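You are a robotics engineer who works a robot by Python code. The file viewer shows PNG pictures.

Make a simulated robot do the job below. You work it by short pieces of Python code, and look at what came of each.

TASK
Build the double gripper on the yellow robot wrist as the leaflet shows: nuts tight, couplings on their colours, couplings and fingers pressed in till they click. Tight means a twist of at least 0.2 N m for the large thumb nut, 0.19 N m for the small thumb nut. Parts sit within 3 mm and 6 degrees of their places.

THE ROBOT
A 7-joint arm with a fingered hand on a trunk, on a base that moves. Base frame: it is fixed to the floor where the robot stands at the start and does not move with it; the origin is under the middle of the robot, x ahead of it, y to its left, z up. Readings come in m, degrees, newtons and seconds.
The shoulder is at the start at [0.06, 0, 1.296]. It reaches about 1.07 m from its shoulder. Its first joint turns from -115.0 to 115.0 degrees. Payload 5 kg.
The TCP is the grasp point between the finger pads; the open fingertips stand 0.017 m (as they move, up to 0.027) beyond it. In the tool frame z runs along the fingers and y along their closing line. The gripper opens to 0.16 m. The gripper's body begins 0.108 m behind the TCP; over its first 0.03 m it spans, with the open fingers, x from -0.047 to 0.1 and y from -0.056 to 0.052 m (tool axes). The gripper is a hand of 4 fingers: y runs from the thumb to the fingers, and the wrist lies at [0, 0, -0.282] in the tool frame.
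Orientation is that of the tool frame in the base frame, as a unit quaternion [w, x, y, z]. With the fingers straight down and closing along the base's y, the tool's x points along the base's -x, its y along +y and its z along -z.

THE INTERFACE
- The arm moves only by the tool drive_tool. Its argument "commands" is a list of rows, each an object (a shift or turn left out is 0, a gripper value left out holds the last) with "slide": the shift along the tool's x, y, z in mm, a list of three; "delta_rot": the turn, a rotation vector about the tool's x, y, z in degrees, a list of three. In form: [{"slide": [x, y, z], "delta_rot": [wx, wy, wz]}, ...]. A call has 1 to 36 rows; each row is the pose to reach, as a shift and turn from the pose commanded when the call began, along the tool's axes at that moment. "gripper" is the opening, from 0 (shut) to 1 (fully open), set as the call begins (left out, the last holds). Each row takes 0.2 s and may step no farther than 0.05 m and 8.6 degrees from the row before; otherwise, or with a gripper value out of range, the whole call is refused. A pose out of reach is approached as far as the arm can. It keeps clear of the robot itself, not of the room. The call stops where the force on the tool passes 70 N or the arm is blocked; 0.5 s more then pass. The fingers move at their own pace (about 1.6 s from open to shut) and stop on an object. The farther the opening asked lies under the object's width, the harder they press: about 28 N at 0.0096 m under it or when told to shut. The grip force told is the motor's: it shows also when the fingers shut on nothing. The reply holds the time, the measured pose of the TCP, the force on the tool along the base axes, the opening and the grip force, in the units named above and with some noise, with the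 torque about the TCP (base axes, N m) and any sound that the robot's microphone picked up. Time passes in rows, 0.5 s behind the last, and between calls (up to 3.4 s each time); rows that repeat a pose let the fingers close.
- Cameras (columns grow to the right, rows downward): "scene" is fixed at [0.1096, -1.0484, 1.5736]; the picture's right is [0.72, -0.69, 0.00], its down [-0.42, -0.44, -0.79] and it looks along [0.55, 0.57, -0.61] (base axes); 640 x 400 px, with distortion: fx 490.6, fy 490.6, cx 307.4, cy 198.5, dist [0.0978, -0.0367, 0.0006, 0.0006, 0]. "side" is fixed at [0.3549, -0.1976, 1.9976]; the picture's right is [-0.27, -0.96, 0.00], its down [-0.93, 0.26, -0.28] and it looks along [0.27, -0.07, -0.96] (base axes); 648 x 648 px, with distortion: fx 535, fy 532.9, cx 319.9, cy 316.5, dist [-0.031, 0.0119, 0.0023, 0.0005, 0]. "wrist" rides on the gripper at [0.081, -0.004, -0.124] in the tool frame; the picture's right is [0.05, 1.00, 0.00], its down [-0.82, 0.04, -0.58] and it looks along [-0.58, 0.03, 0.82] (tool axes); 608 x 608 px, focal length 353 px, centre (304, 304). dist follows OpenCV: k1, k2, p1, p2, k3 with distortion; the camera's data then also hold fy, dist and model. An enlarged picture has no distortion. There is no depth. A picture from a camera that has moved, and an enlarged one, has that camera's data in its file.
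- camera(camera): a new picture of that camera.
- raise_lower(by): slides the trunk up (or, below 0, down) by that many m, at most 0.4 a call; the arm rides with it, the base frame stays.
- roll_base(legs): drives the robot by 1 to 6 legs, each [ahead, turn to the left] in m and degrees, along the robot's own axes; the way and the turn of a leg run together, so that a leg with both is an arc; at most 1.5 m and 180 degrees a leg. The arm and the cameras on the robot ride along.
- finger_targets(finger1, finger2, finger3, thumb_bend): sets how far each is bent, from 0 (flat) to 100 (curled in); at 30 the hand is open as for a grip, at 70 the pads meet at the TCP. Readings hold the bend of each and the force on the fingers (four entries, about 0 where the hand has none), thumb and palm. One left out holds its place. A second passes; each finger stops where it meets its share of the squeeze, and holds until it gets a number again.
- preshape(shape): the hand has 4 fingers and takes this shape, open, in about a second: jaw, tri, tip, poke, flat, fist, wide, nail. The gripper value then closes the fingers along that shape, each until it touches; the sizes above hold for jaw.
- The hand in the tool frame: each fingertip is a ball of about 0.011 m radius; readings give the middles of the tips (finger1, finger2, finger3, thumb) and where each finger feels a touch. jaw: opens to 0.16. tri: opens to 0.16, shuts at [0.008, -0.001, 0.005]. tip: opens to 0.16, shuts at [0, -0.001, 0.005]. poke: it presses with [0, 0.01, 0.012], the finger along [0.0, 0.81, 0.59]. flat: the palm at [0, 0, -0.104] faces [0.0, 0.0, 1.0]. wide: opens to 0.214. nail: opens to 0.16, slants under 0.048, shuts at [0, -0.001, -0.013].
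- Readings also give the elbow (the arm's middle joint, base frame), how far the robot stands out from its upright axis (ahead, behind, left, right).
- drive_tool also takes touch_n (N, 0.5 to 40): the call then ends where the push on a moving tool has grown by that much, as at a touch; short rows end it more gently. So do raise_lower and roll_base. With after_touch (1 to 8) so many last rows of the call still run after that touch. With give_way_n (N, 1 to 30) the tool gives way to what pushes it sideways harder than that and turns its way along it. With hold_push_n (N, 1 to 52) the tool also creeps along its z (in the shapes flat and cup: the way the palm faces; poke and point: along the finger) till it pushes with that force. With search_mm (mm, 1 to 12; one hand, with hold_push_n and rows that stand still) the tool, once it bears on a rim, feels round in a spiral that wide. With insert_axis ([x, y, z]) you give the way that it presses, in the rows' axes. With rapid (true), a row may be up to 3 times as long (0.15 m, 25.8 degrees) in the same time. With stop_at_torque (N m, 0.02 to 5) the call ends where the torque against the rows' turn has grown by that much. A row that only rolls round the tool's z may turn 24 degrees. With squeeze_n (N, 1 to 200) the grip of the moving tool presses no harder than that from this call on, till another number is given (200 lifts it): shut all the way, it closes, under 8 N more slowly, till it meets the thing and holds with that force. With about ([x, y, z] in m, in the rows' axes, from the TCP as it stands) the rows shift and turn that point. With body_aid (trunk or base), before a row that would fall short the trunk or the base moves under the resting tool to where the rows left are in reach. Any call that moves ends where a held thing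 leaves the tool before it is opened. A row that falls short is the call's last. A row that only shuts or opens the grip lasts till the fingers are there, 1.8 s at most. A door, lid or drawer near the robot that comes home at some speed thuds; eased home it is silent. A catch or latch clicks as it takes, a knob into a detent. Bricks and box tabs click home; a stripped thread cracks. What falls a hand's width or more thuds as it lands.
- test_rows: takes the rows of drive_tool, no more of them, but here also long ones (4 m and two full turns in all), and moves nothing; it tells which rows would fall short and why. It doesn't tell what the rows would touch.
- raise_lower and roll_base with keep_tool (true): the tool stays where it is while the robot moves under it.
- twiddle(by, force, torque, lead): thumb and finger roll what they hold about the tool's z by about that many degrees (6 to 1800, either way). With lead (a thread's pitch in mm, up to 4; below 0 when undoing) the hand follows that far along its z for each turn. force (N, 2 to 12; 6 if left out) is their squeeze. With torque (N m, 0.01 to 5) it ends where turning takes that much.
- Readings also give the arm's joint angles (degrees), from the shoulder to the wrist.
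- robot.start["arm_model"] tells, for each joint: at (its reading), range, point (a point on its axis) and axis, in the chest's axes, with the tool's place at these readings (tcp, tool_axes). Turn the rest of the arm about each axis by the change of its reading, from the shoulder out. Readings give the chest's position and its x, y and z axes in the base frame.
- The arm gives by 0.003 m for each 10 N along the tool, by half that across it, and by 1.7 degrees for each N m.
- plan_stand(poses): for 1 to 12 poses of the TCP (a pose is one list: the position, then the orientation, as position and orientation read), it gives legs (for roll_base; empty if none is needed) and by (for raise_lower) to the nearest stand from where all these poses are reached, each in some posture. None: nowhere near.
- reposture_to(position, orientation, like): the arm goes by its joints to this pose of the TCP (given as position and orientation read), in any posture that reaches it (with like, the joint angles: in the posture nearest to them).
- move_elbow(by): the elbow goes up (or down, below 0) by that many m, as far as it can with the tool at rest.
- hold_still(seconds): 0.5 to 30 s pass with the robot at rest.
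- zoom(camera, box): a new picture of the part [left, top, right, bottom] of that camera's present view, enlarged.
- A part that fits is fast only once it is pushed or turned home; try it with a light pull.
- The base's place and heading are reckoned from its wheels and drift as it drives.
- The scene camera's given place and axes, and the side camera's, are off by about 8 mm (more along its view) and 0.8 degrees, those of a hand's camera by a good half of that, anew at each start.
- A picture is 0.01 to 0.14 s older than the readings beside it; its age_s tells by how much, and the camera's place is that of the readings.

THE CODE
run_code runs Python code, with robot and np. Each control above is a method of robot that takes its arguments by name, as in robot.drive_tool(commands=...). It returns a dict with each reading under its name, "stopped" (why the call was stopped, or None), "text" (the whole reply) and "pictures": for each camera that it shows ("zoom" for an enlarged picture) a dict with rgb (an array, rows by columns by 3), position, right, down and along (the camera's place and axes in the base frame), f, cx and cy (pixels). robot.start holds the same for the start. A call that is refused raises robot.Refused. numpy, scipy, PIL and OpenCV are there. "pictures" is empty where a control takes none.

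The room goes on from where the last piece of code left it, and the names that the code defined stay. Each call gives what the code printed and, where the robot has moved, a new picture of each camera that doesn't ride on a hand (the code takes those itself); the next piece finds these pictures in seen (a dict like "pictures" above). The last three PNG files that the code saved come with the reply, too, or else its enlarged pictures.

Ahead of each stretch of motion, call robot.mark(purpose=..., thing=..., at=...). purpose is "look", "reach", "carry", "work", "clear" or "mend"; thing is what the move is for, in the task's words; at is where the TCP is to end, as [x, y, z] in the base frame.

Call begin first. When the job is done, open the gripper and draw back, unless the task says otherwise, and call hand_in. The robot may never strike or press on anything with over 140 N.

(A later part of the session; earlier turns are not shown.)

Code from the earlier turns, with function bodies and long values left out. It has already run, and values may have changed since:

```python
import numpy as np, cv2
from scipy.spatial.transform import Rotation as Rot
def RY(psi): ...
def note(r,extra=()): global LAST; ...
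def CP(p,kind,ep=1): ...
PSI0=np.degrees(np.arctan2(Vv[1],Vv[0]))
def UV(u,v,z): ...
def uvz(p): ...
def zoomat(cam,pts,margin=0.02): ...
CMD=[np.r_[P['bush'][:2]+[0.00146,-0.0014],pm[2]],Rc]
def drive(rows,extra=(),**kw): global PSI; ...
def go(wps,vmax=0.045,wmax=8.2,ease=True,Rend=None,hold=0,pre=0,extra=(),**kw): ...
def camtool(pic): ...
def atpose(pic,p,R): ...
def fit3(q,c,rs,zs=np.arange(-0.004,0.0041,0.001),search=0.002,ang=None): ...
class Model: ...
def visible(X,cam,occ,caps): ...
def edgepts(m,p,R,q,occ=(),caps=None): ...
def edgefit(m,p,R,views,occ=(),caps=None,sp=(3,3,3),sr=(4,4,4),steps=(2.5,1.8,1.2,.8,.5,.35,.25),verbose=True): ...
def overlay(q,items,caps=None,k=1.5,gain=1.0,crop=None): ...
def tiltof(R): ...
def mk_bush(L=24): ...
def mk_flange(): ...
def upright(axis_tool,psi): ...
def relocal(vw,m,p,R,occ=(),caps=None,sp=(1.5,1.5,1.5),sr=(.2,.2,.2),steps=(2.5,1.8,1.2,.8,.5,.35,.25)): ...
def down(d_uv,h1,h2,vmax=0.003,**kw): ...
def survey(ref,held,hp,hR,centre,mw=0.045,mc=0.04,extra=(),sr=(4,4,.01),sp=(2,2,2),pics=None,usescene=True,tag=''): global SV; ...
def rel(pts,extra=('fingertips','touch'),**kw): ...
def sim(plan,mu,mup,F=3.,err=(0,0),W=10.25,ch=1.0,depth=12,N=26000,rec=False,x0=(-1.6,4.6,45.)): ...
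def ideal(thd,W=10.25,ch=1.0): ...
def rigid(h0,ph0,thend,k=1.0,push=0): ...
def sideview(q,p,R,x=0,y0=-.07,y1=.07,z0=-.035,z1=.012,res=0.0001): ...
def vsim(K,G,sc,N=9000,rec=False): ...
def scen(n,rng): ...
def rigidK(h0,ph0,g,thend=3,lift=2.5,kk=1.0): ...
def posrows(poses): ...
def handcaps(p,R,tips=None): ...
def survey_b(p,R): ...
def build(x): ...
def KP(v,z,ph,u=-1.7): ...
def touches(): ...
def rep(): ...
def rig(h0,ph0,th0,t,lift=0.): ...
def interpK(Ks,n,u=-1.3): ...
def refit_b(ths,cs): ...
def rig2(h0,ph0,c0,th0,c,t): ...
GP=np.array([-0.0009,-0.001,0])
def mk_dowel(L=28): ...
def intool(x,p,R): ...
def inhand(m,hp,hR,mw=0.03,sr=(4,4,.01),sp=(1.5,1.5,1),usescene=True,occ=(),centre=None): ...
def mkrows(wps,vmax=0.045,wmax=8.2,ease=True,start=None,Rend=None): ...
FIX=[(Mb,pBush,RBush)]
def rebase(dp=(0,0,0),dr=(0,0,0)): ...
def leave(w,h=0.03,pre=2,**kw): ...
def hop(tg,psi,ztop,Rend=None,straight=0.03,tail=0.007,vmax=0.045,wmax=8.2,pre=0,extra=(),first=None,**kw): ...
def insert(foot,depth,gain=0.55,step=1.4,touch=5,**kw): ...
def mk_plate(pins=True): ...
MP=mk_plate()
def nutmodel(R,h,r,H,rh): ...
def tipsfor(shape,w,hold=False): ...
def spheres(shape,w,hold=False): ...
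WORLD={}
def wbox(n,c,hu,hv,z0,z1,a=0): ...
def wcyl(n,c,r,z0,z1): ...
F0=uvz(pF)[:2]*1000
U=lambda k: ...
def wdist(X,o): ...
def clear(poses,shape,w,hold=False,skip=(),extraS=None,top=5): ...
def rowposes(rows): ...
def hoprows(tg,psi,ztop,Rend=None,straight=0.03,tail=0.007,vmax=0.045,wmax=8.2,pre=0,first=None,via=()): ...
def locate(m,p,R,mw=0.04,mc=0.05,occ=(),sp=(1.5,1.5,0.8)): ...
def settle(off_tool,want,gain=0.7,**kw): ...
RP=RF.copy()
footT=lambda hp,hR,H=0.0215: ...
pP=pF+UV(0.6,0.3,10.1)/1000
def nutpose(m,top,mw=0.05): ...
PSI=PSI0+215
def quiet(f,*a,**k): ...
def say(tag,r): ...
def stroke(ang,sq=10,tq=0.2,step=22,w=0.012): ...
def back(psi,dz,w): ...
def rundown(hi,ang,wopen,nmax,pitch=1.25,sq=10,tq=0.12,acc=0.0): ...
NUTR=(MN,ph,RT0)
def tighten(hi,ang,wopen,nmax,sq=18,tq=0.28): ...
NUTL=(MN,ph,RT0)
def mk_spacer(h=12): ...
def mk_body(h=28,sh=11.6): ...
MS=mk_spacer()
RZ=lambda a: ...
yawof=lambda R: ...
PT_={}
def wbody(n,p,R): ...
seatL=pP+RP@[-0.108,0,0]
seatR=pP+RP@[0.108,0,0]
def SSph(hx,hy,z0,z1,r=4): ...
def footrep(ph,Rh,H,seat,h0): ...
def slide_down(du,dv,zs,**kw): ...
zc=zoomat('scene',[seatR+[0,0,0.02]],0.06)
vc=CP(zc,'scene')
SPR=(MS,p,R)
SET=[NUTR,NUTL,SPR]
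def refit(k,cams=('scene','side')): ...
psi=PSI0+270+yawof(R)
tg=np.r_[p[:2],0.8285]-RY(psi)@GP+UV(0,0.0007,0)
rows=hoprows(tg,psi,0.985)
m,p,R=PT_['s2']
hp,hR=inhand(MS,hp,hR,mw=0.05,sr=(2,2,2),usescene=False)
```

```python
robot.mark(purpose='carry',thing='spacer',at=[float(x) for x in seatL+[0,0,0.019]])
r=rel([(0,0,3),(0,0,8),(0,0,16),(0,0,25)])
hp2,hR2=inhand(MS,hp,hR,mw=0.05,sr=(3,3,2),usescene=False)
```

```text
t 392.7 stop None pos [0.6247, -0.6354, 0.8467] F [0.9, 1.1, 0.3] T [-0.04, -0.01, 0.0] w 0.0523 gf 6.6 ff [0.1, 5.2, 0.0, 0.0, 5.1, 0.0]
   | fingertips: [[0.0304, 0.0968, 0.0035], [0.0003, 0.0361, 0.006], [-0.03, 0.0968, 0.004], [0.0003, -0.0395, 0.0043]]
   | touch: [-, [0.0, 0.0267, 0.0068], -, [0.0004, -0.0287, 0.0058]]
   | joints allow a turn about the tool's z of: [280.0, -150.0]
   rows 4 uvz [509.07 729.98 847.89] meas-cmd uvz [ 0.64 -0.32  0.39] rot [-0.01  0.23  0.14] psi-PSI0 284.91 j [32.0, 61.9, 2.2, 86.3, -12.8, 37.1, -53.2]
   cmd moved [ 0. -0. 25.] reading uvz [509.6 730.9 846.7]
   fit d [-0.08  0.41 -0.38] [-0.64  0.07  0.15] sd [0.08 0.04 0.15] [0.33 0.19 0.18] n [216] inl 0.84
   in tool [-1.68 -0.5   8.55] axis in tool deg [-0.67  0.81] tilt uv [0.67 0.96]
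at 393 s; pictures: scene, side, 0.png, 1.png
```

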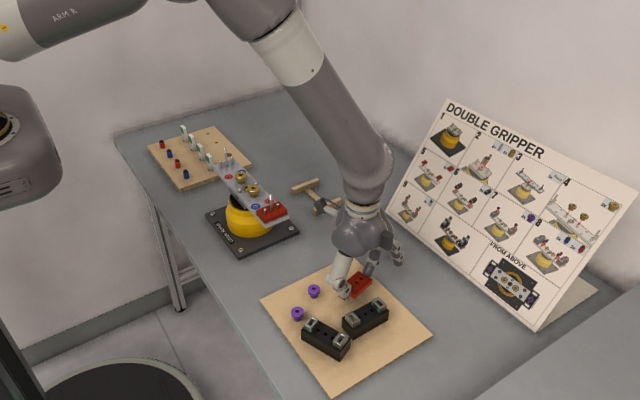

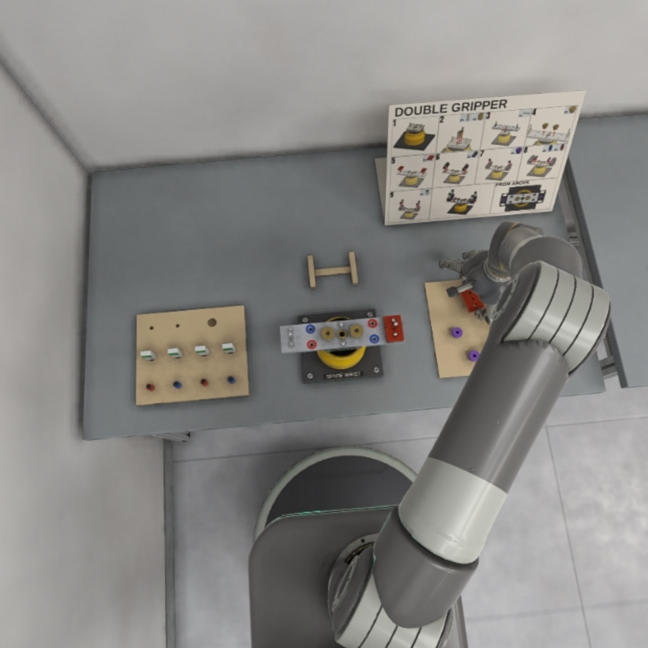

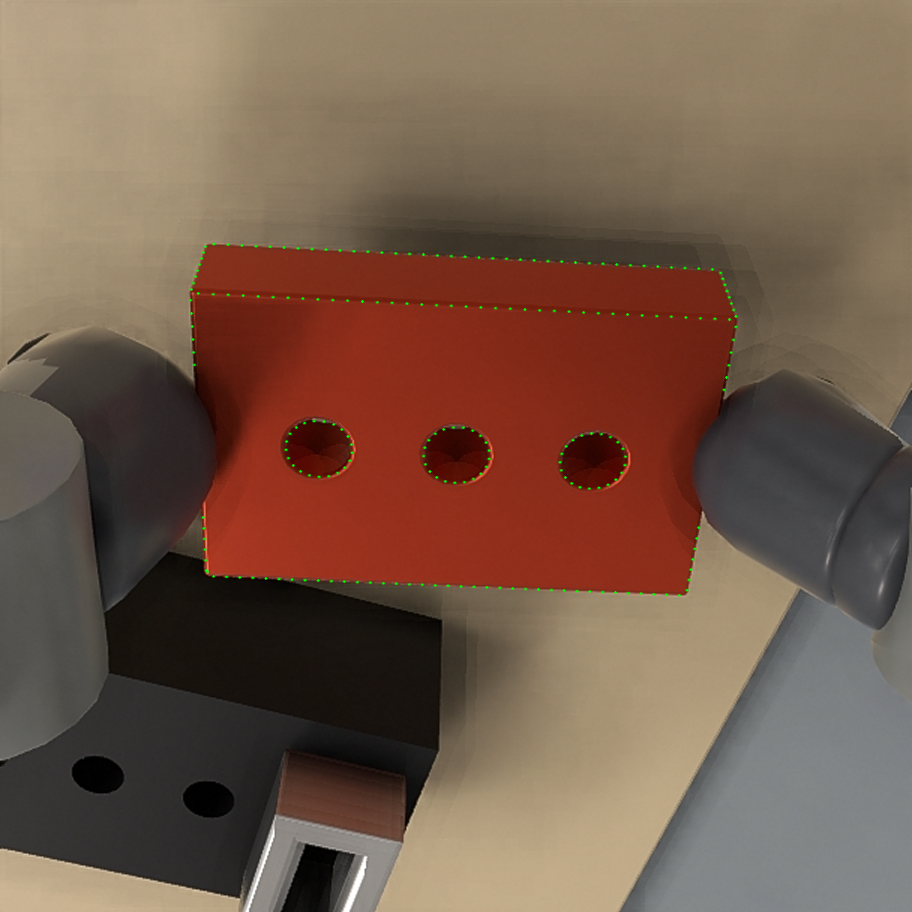

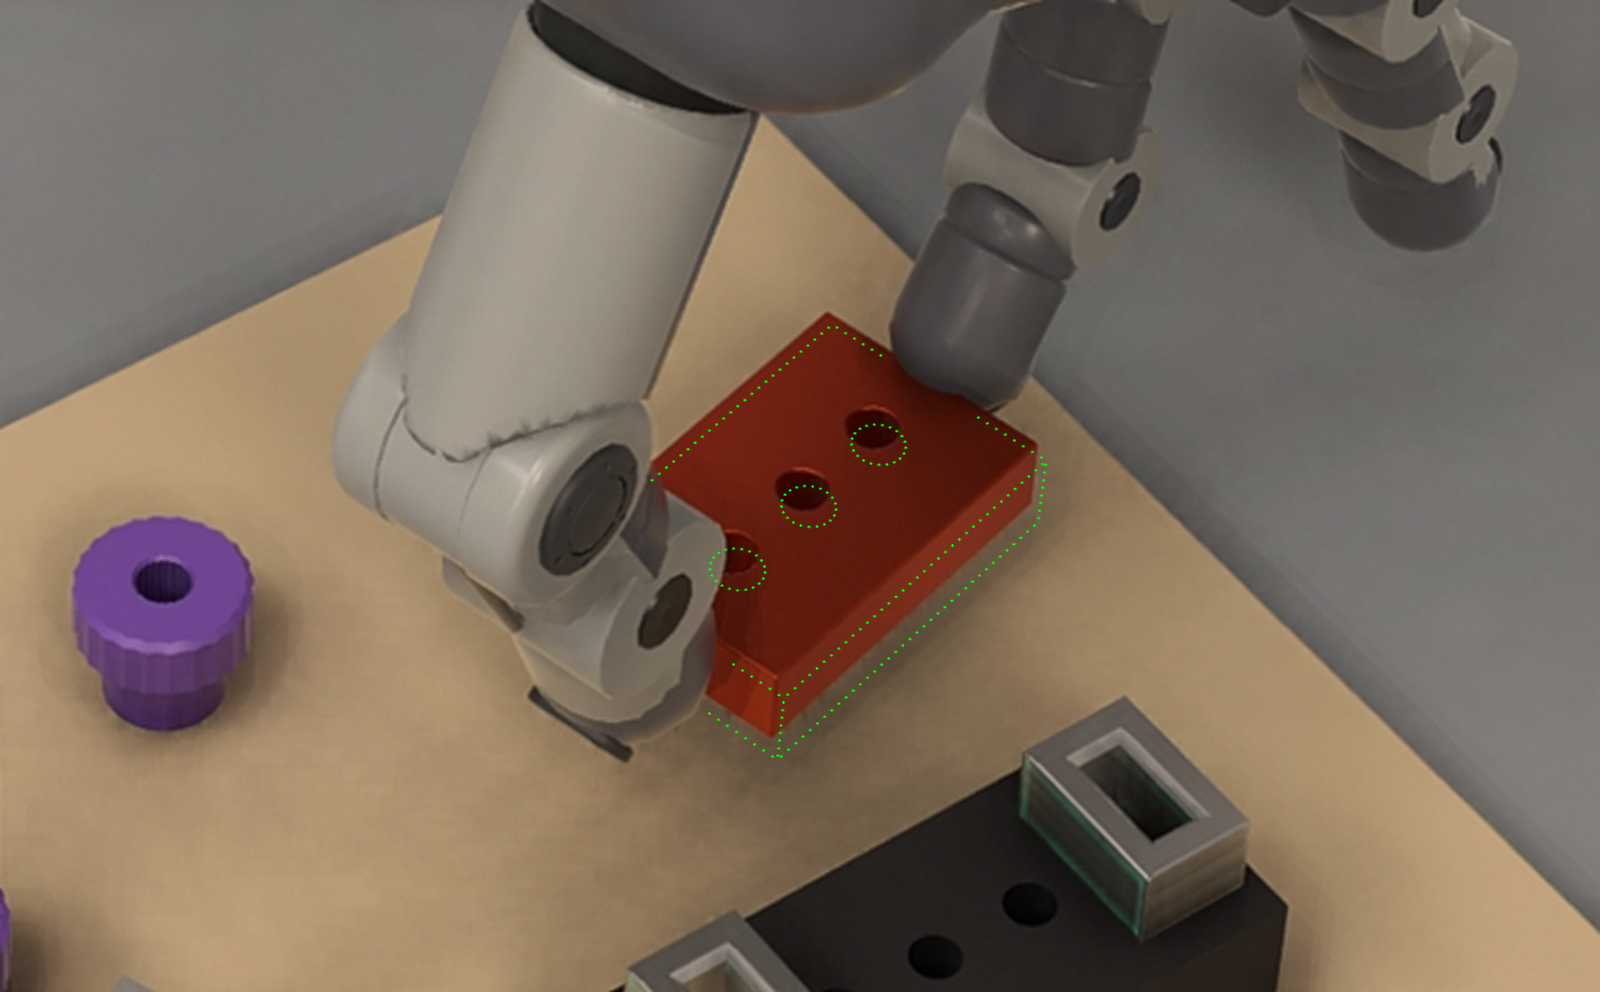

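```python
hp=hp2+np.array([0.45,0,-0.7])/1000;hR=hR2
Rt=RP@hR.T;psi=PSI0+270
tg=seatL+[0,0,0.0525+0.0035+0.012]-Rt@hp
WORLD.pop('s2')
rows=hoprows(tg,psi,1.022,Rend=Rt,vmax=0.04)
print(len(rows),clear(rowposes(rows)[3:],'tip',0.056,True,extraS=SSph(18,28,8,20)))
r=drive(rows,('fingertips','touch'))
pt,Rt2,ph,Rh=survey((MP,pP,RP),MS,hp,hR,seatL+[0,0,0.045],mw=0.06,mc=0.06,extra=FIX+SET,sr=(2,2,2))
ft=footrep(ph,Rh,0.012,seatL,52.4)
```

```text
20 [('endstud-1', (3.6, 'held', 57)), ('g1', (28.4, 'held', 0)), ('g1sN', (33.1, 'th0', 0)), ('g1sF', (33.6, 'held', 0)), ('pin-1-1', (35.4, 'held', 57))]
t 397.0 stop None pos [0.6302, -0.2108, 0.9863] F [-0.1, 0.5, -0.6] T [-0.01, -0.01, 0.02] w 0.0521 gf 6.4 ff [0.0, 5.1, 0.1, 0.0, 5.0, 0.0]
   | fingertips: [[0.0303, 0.0949, 0.0058], [0.0003, 0.0361, 0.006], [-0.0301, 0.0953, 0.0047], [0.0003, -0.0395, 0.0043]]
   | touch: [-, [0.0, 0.0269, 0.0069], -, [-0.0001, -0.0287, 0.0063]]
   | joints allow a turn about the tool's z of: [260.0, -220.0]
   rows 20 uvz [ 91.35 659.32 985.73] meas-cmd uvz [ 0.94  2.53 -0.33] rot [-0.05  0.21 -0.14] psi-PSI0 270.35 j [-15.2, 32.1, -0.6, 121.1, -8.3, 30.3, 6.5]
   fit d [-0.3  -0.21 -1.22] [0.   0.13 0.1 ] sd [0.1  0.07 0.22] [0.13 0.13 0.04] n [285] inl 0.85
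   tool - cmd [0.55 1.12 1.5 ] - reading [-0.29 -0.32  1.26] rot [-0.05  0.08 -0.24]
   fit d [ 0.17  0.02 -0.09] [-0.15 -0.07 -0.05] sd [0.03 0.04 0.05] [0.18 0.19 0.12] n [216, 219] inl 0.58
   in tool [-1.4  -0.48  7.95] tilt uv [0.01 0.19] yaw -0.31
foot [0.71 1.09 5.  ] tilt [0.01 0.19] yaw -0.29
at 397 s; pictures: scene, side, 0.png, 1.png
```

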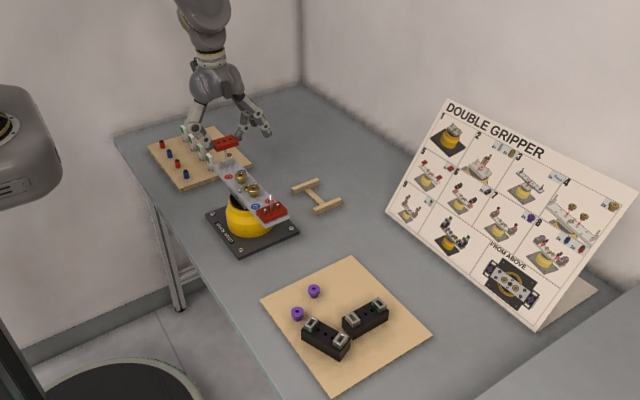

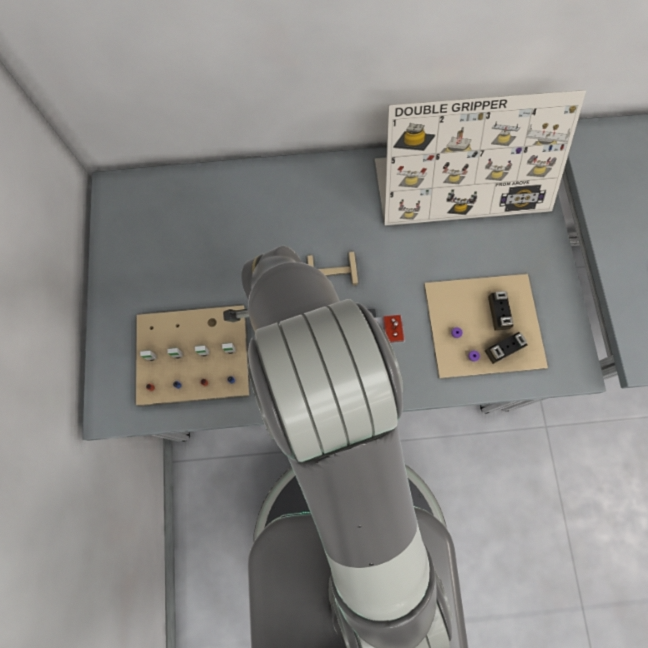

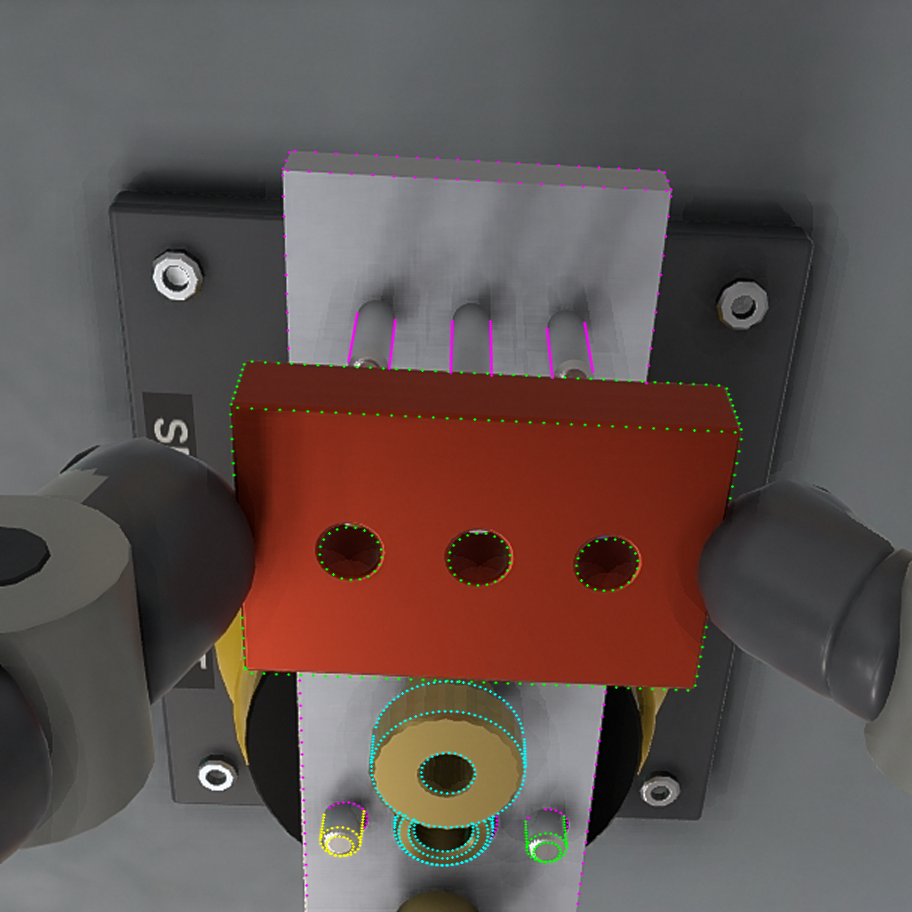

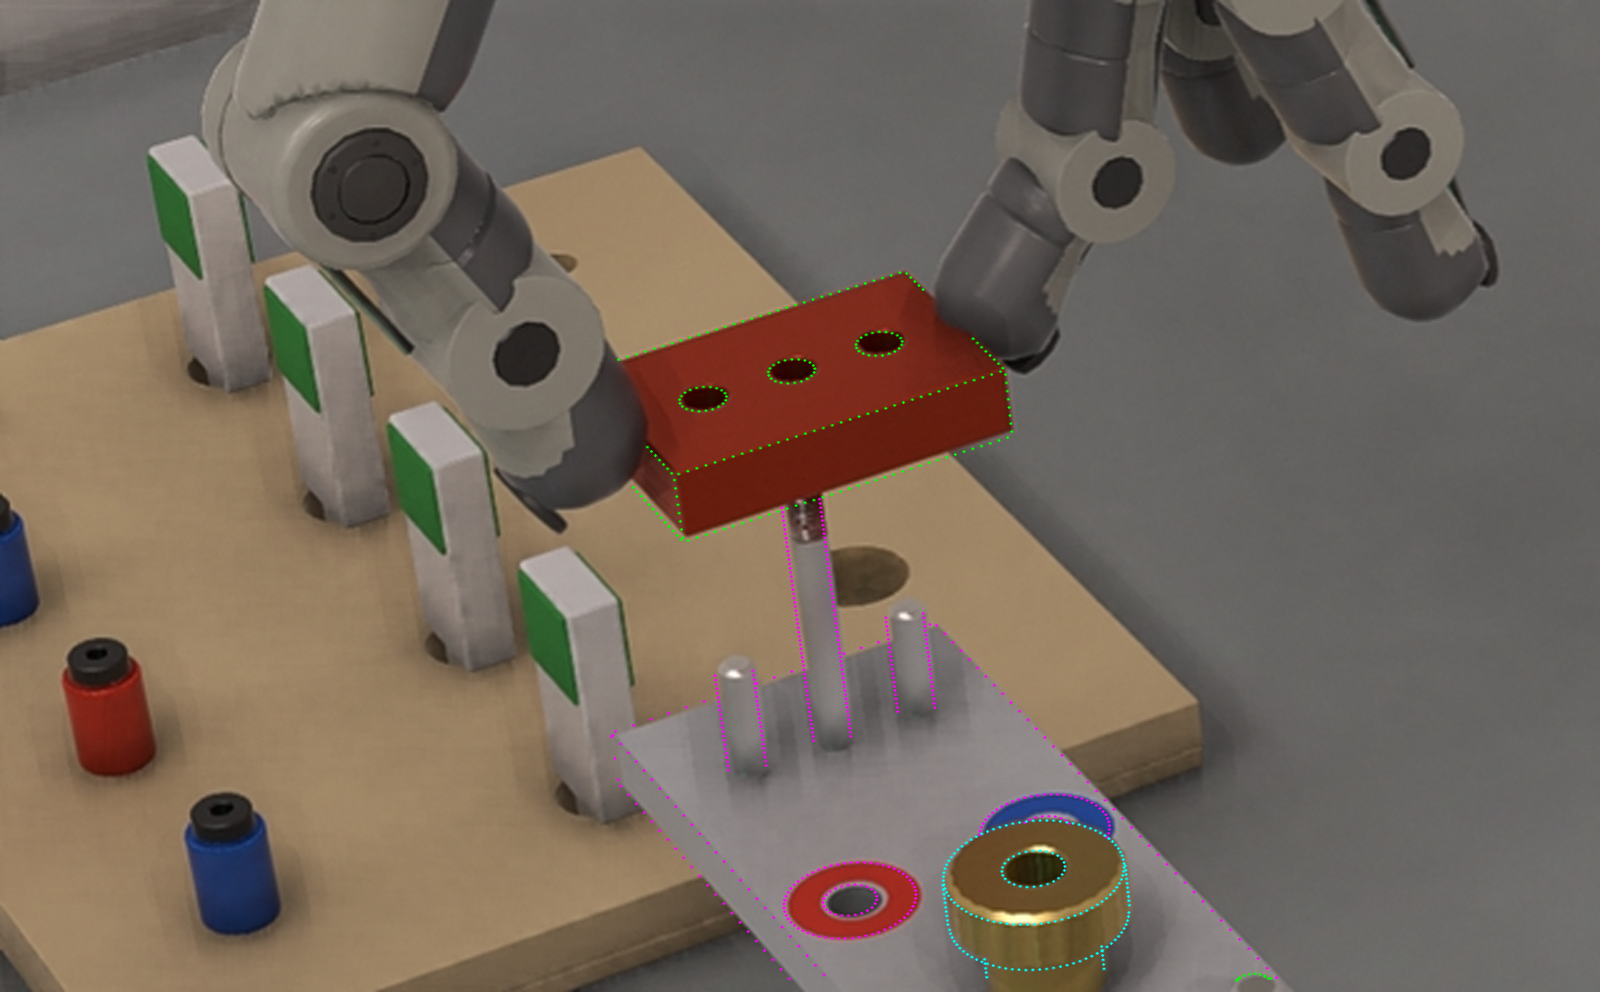

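```python
r=rel([(-0.3,-0.45,-1.3),(-0.45,-0.75,-2.8),(-0.45,-0.75,-3.9)])
pt,Rt2,ph,Rh=survey((MP,pP,RP),MS,hp,hR,seatL+[0,0,0.045],mw=0.06,mc=0.06,extra=FIX+SET,sr=(2,2,2))
ft=footrep(ph,Rh,0.012,seatL,52.4)
```

```text
t 397.9 stop None pos [0.6296, -0.2104, 0.9828] F [0.4, -0.2, -1.1] T [0.0, -0.04, 0.0] w 0.0521 gf 6.7 ff [0.0, 5.1, 0.0, 0.1, 4.9, 0.1]
   | fingertips: [[0.0303, 0.0949, 0.0058], [0.0003, 0.0361, 0.006], [-0.0301, 0.0953, 0.0047], [0.0003, -0.0395, 0.0043]]
   | touch: [-, [-0.0002, 0.0262, 0.007], -, [0.0003, -0.0294, 0.0056]]
   | joints allow a turn about the tool's z of: [250.0, -220.0]
   rows 3 uvz [ 90.99 657.84 982.72] meas-cmd uvz [1.03 1.8  0.56] rot [-0.13  0.2  -0.15] psi-PSI0 270.34 j [-15.3, 32.7, -0.6, 121.0, -8.2, 29.9, 6.7]
   cmd moved [-0.45 -0.75 -3.9 ] reading uvz [ 91.  657.6 982.8]
   fit d [-0.23 -0.79 -0.97] [-0.04  0.12  0.06] sd [0.11 0.08 0.24] [0.15 0.13 0.04] n [255] inl 0.85
   tool - cmd [0.59 1.61 1.47] - reading [-0.42  0.08  0.83] rot [-0.09  0.09 -0.21]
   fit d [0.1  0.05 0.05] [-0.12 -0.22  0.06] sd [0.03 0.04 0.05] [0.18 0.19 0.12] n [216, 219] inl 0.51
   in tool [-1.33 -0.45  7.8 ] tilt uv [-0.13  0.21] yaw -0.17
foot [0.26 0.85 1.22] tilt [-0.13  0.21] yaw -0.15
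at 398 s; pictures: scene, side, 0.png, 1.png
```

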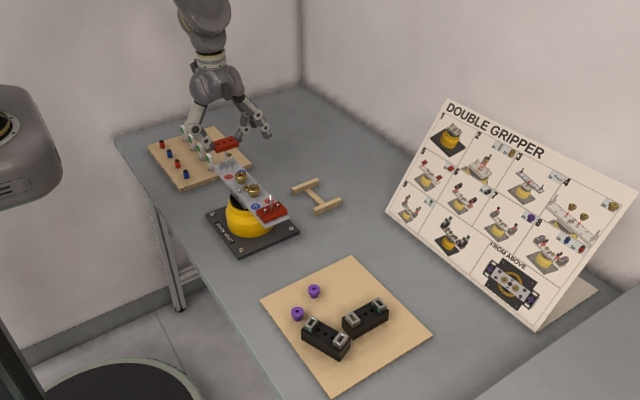

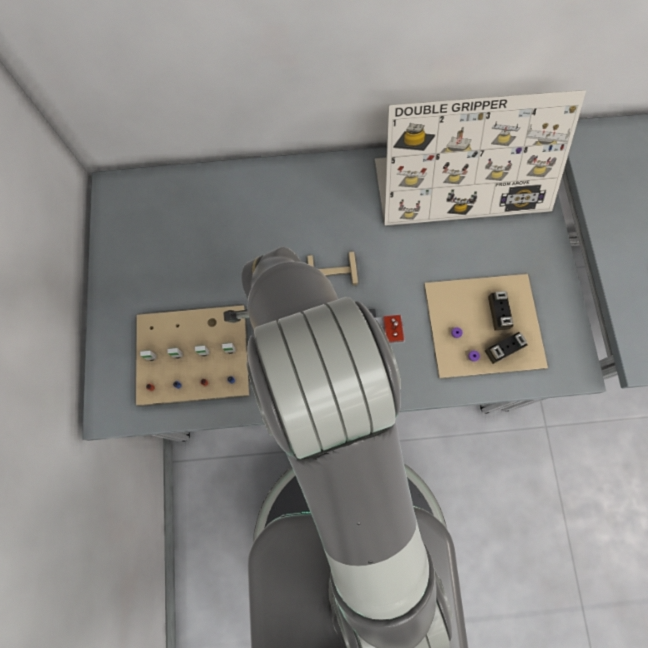

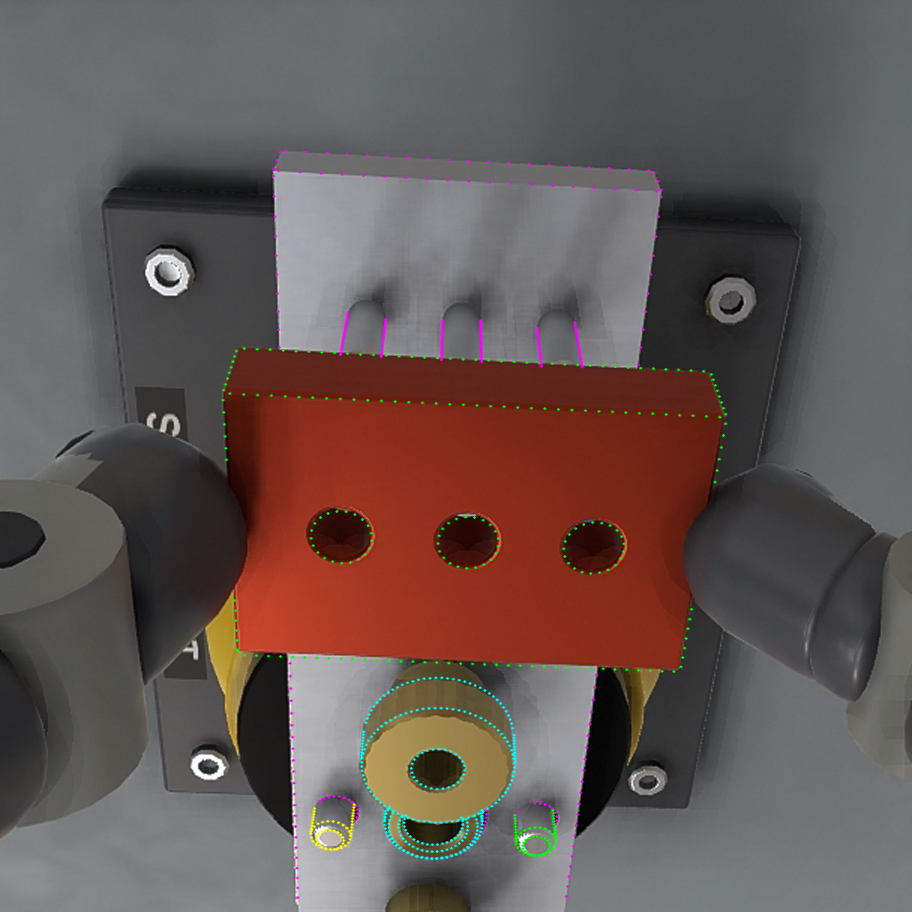

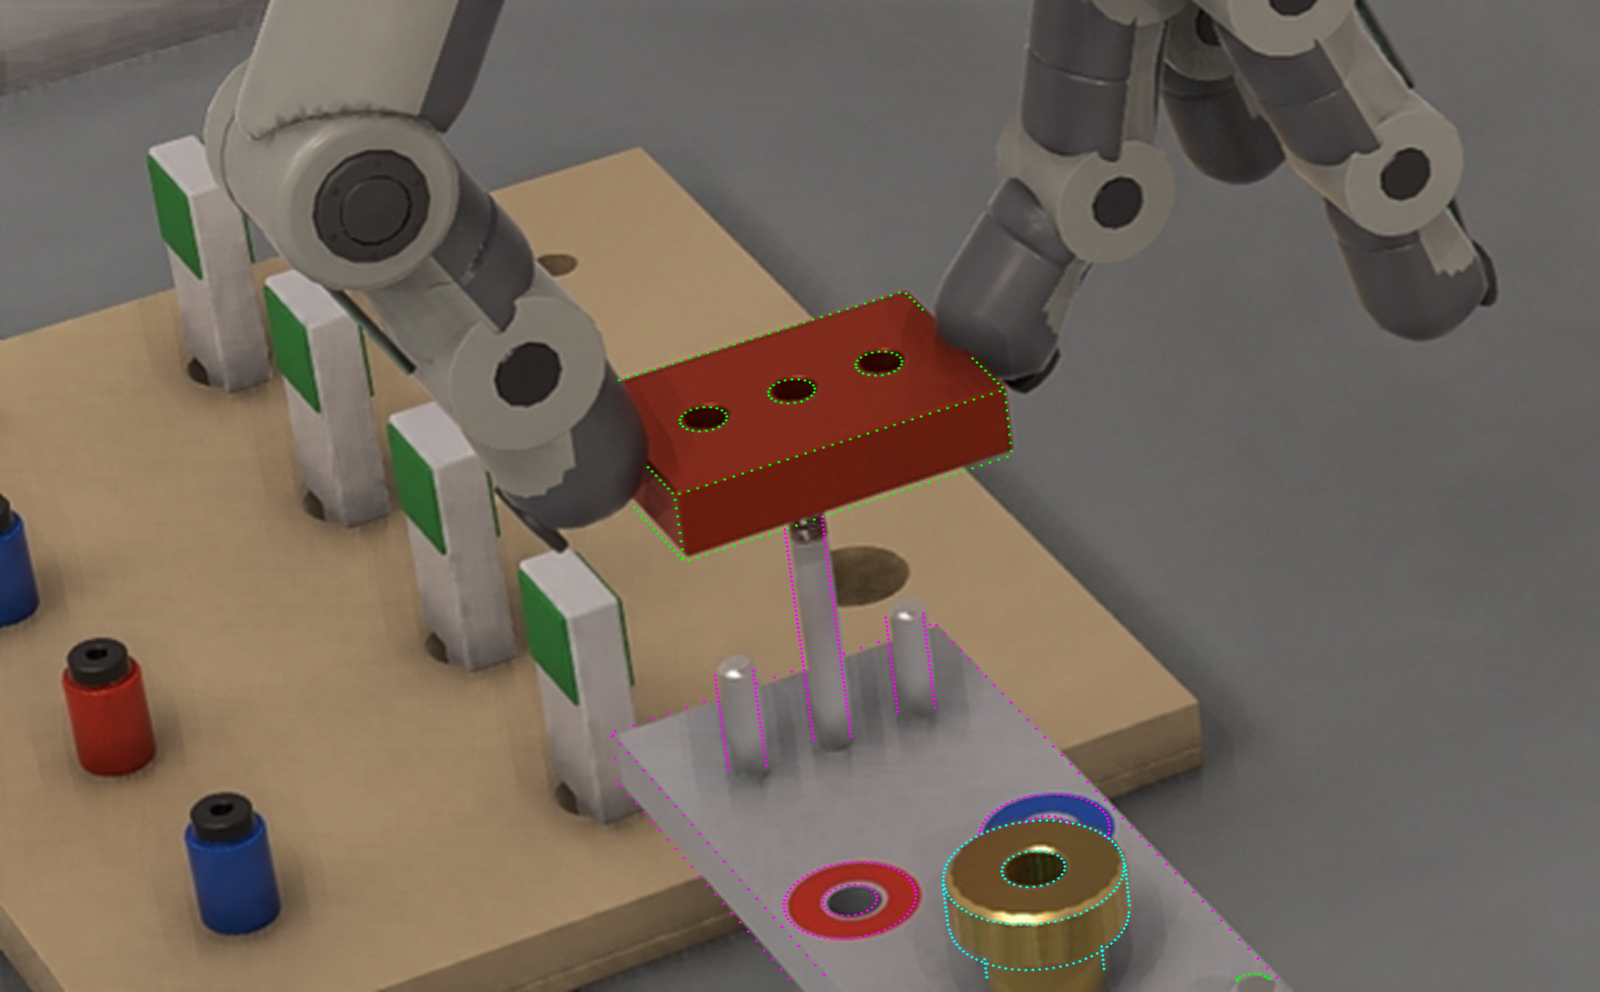

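```python
zs=[1,2.1,3.3,4.7,6.5,9,12.5,17,22,27,30.5,32.7,34.5,36.8,40,44,48,50.8,52.4,53.6,54.8]
r=slide_down(-0.1,-0.55,zs,touch_n=5)
z0=LAST['position'][2]
pt,Rt2,ph,Rh=survey((MP,pP,RP),MS,hp,hR,np.r_[seatL[:2],z0-0.007],mw=0.055,mc=0.06,extra=FIX+SET,sr=(2,2,2))
ft=footrep(ph,Rh,0.012,seatL,0)
```

```text
t 402.7 stop None pos [0.6313, -0.2116, 0.9285] F [-0.4, -0.2, 1.3] T [0.02, 0.02, 0.0] w 0.0521 gf 6.5 ff [0.0, 5.1, 0.0, 0.0, 6.0, 0.1]
   | fingertips: [[0.0303, 0.0949, 0.0058], [0.0006, 0.0351, 0.0058], [-0.0301, 0.0953, 0.0047], [0.0003, -0.0395, 0.0043]]
   | touch: [-, [0.0004, 0.0274, 0.0069], -, [-0.0002, -0.029, 0.0057]]
   | joints allow a turn about the tool's z of: [240.0, -230.0]
   rows 22 uvz [ 91.15 657.81 930.  ] meas-cmd uvz [1.29 2.32 2.64] rot [-0.16  0.08 -0.18] psi-PSI0 270.31 j [-15.2, 40.1, -0.5, 119.8, -6.4, 22.7, 8.6]
   cmd moved [ -0.1   -0.55 -54.8 ] reading uvz [ 91.8 659.5 928.5]
   fit d [-0.42 -0.11 -0.77] [-0.07 -0.15  0.03] sd [0.09 0.07 0.14] [0.06 0.13 0.04] n [408] inl 0.92
   tool - cmd [1.46 2.11 2.02] - reading [-0.52 -1.85  0.88] rot [-0.08  0.22 -0.21]
   fit d [-0.26 -0.34 -0.32] [ 0.09 -0.41  0.05] sd [0.05 0.04 0.06] [0.21 0.17 0.13] n [152, 144] inl 0.78
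   in tool [-0.96 -0.84  8.17] tilt uv [-0.19 -0.01] yaw -0.18
foot [ 0.66  0.46 -1.  ] tilt [-0.19 -0.01] yaw -0.16
at 403 s; pictures: scene, side, 0.png, 1.png
```

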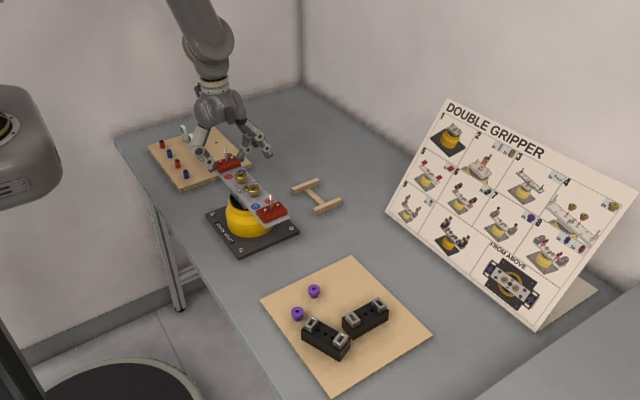

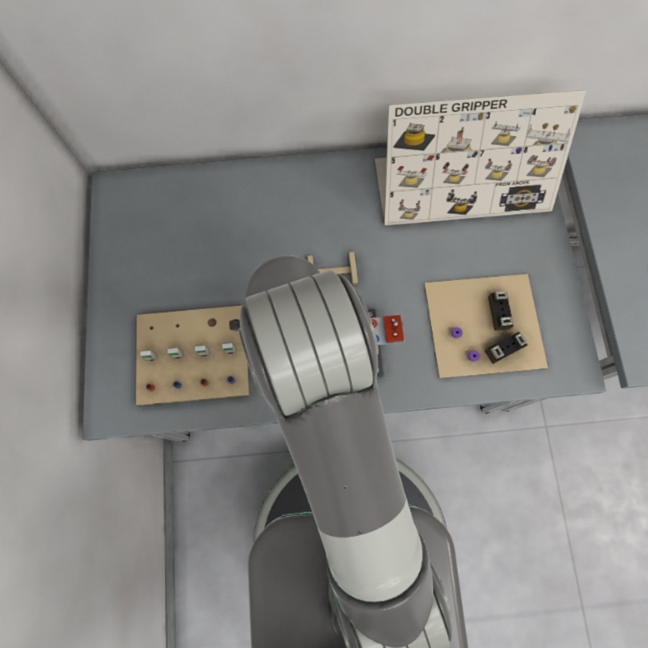

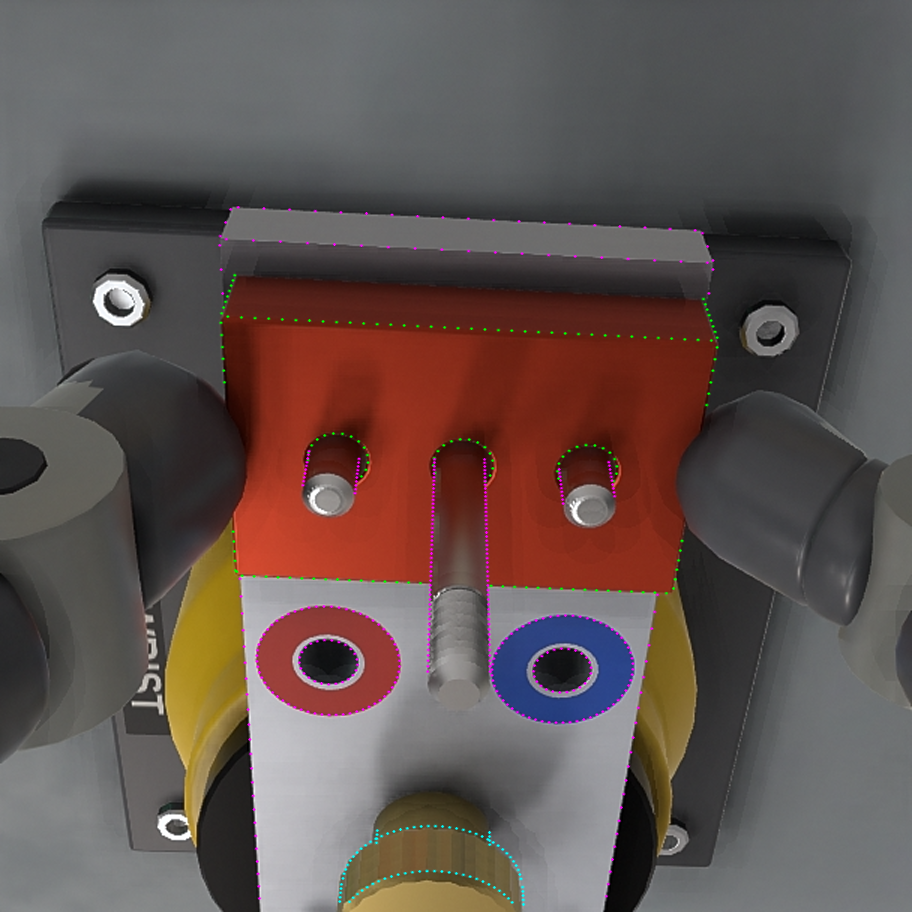

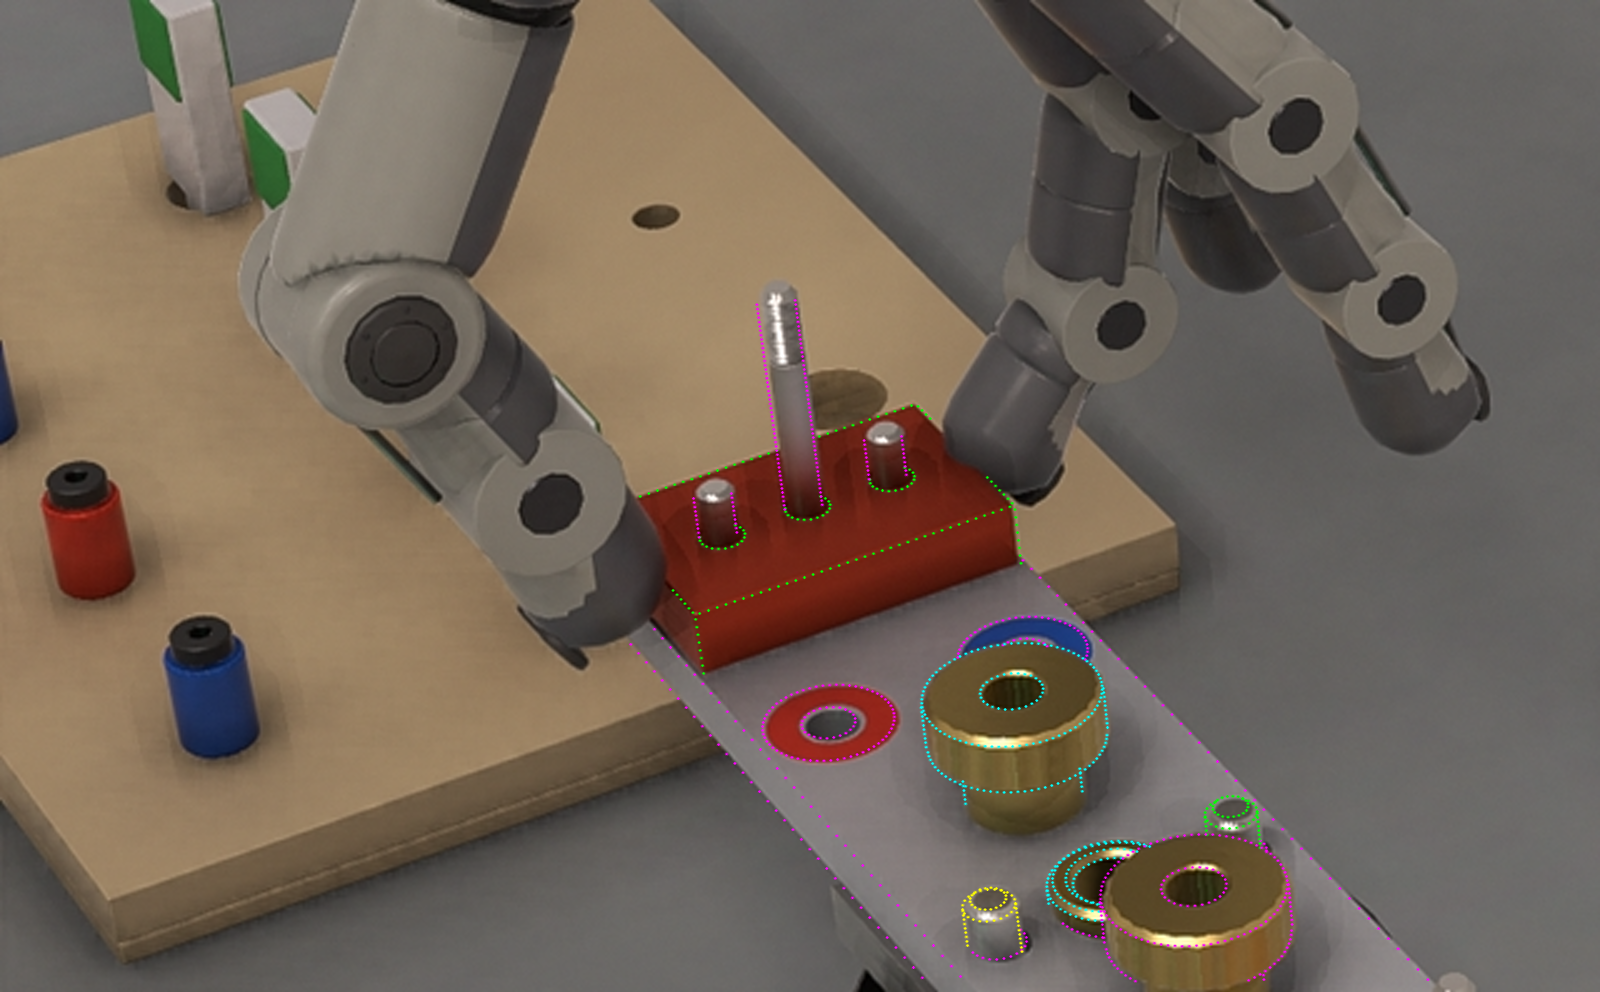

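```python
SPL=(MS,ph,Rh);SET=[NUTR,NUTL,SPR,SPL];wbox('spL',F0+[-108,0],18,28,910,922)
rebase((0.8,1.3,1.0),(0,0.1,-0.15))
robot.mark(purpose='clear',thing='spacer',at=[float(x) for x in CMD[0]+[0,0,0.07]])
r=go([(CMD[0]+[0,0,0.07],PSI)],vmax=0.025,pre=1,gripper=0.072/0.16,Rend=RY(PSI),extra=('touch',))
PT_.pop('s2')
V=refit('g1');V=refit('g2')
m,p,R=PT_['g1'];psi=PSI0+360+yawof(R)
tg=np.r_[p[:2],0.8288]-RY(psi)@GP
robot.mark(purpose='reach',thing='gripper body',at=[float(x) for x in tg])
note(robot.preshape(shape='jaw'),('fingertips',))
rows=hoprows(tg,psi,1.005)
print(len(rows),clear(rowposes(rows),'jaw',0.05,top=7),clear(rowposes(rows)[:20],'jaw',0.16,top=3))
print(robot.test_rows(commands=rows)['text'])
```

```text
t 405.4 stop None pos [0.6292, -0.2099, 0.9975] F [0.0, 0.1, -0.8] T [-0.03, 0.0, -0.04] w 0.0713 gf 0.1 ff [0.0, 0.0, 0.0, 0.0, 0.0, 0.0]
   | joints allow a turn about the tool's z of: [260.0, -220.0]
   rows 7 uvz [ 91.14 657.36 997.26] meas-cmd uvz [ 0.48  0.57 -1.1 ] rot [-0.16 -0.27 -0.07] psi-PSI0 270.42 j [-14.6, 30.9, -0.1, 120.8, -8.7, 33.1, 5.2]
   fit d [ 0.06  0.02 -0.06] [-0.   -0.01  0.01] sd [0.03 0.03 0.05] [0.04 0.05 0.05] n [586, 616] inl 0.81
g1 [575.35 701.37 833.98] 0.01
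   fit d [0.07 0.07 0.03] [ 0.   -0.01 -0.03] sd [0.03 0.03 0.05] [0.04 0.05 0.05] n [591, 621] inl 0.75
g2 [571.07 613.52 833.96] -67.8
t 406.3 stop None pos [0.6292, -0.21, 0.9975] F [0.4, 0.4, 0.2] T [0.01, -0.02, -0.02] w 0.1594 gf 0.0 ff [0.1, 0.0, 0.1, 0.0, 0.0, 0.1]
   | fingertips: [[0.03, 0.0911, 0.0055], [0.0002, 0.0867, 0.0076], [-0.0299, 0.0921, 0.0056], [-0.0008, -0.09, 0.0046]]
20 [('tray', (3.3, 'nail3', 60)), ('g1', (5.3, 'th0', 60)), ('table', (8.3, 'nail3', 60)), ('g1sF', (12.9, 'f30', 46)), ('g1sN', (12.9, 'f10', 46)), ('endstud+1', (24.5, 'nail3', 16)), ('endstud-1', (32.5, 'th0', 0))] [('endstud+1', (56.2, 'th0', 15)), ('pin+1-1', (69.0, 'th0', 15)), ('spR', (70.3, 'th0', 15))]
every row is in reach
fingertips at the last pose, as now bent (base frame): [[0.57, -0.598, 0.822], [0.599, -0.608, 0.821], [0.629, -0.609, 0.823], [0.566, -0.782, 0.823]]
at 406 s; pictures: scene, side, 948_zoom.png, 949_zoom.png, 950_zoom.png
```

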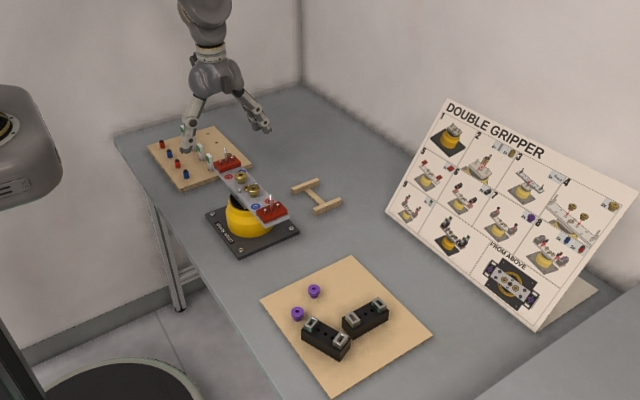

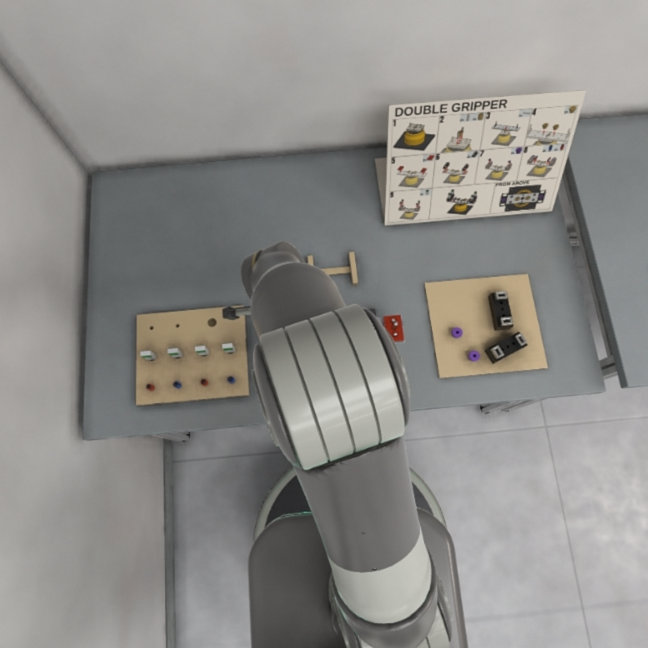

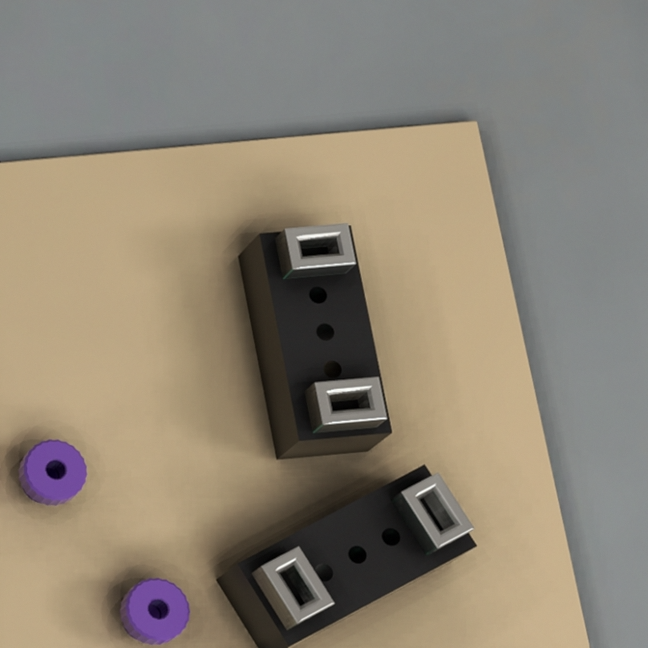

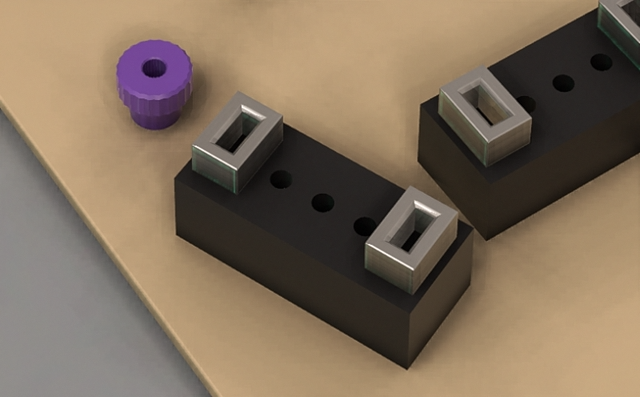

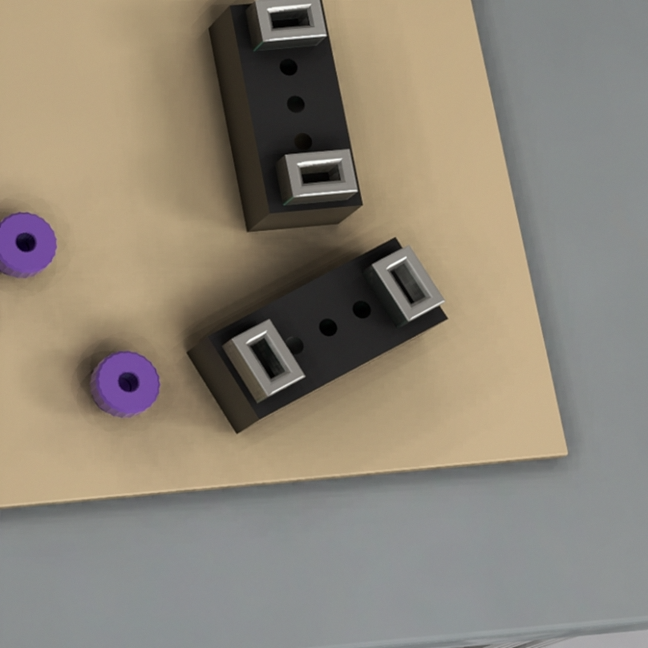

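```python
tg=tg+UV(0,0.001,0.001)
rows=hoprows(tg,psi,1.005)
r=drive(rows,('fingertips','touch'),gripper=0.052/0.16)
pt2,Rt2=locate(*PT_['g1'],mw=0.06,mc=0.06)
print('rot',uvz(np.degrees(Rot.from_matrix(Rt2@RY(psi).T).as_rotvec())).round(2))
```

```text
t 410.6 stop None pos [0.5837, -0.6926, 0.8278] F [0.1, 0.6, -0.1] T [0.04, 0.0, -0.01] w 0.0519 gf 0.1 ff [0.0, 0.0, 0.0, 0.1, 0.1, 0.0]
   | fingertips: [[0.0295, 0.0355, 0.0067], [0.0001, 0.0363, 0.0058], [-0.0303, 0.036, 0.0065], [0.0001, -0.0389, 0.0035]]
   | joints allow a turn about the tool's z of: [360.0, -60.0]
   rows 20 uvz [572.83 700.2  829.93] meas-cmd uvz [-1.52 -1.27  0.13] rot [ 0.03 -0.13 -0.02] psi-PSI0 359.99 j [47.6, 66.6, 15.5, 82.1, -36.1, 40.4, -120.8]
   fit d [ 0.46 -0.07 -0.35] [ 0.11 -0.06  0.06] sd [0.02 0.04 0.08] [0.07 0.11 0.04] n [507] inl 0.77
   part in tool [ 0.01 -1.95 -4.33] tool-cmd [-0.95 -0.09 -0.15]
rot [-0.08 -0.07 -0.08]
at 411 s; pictures: scene, side, 0.png, 1.png
```

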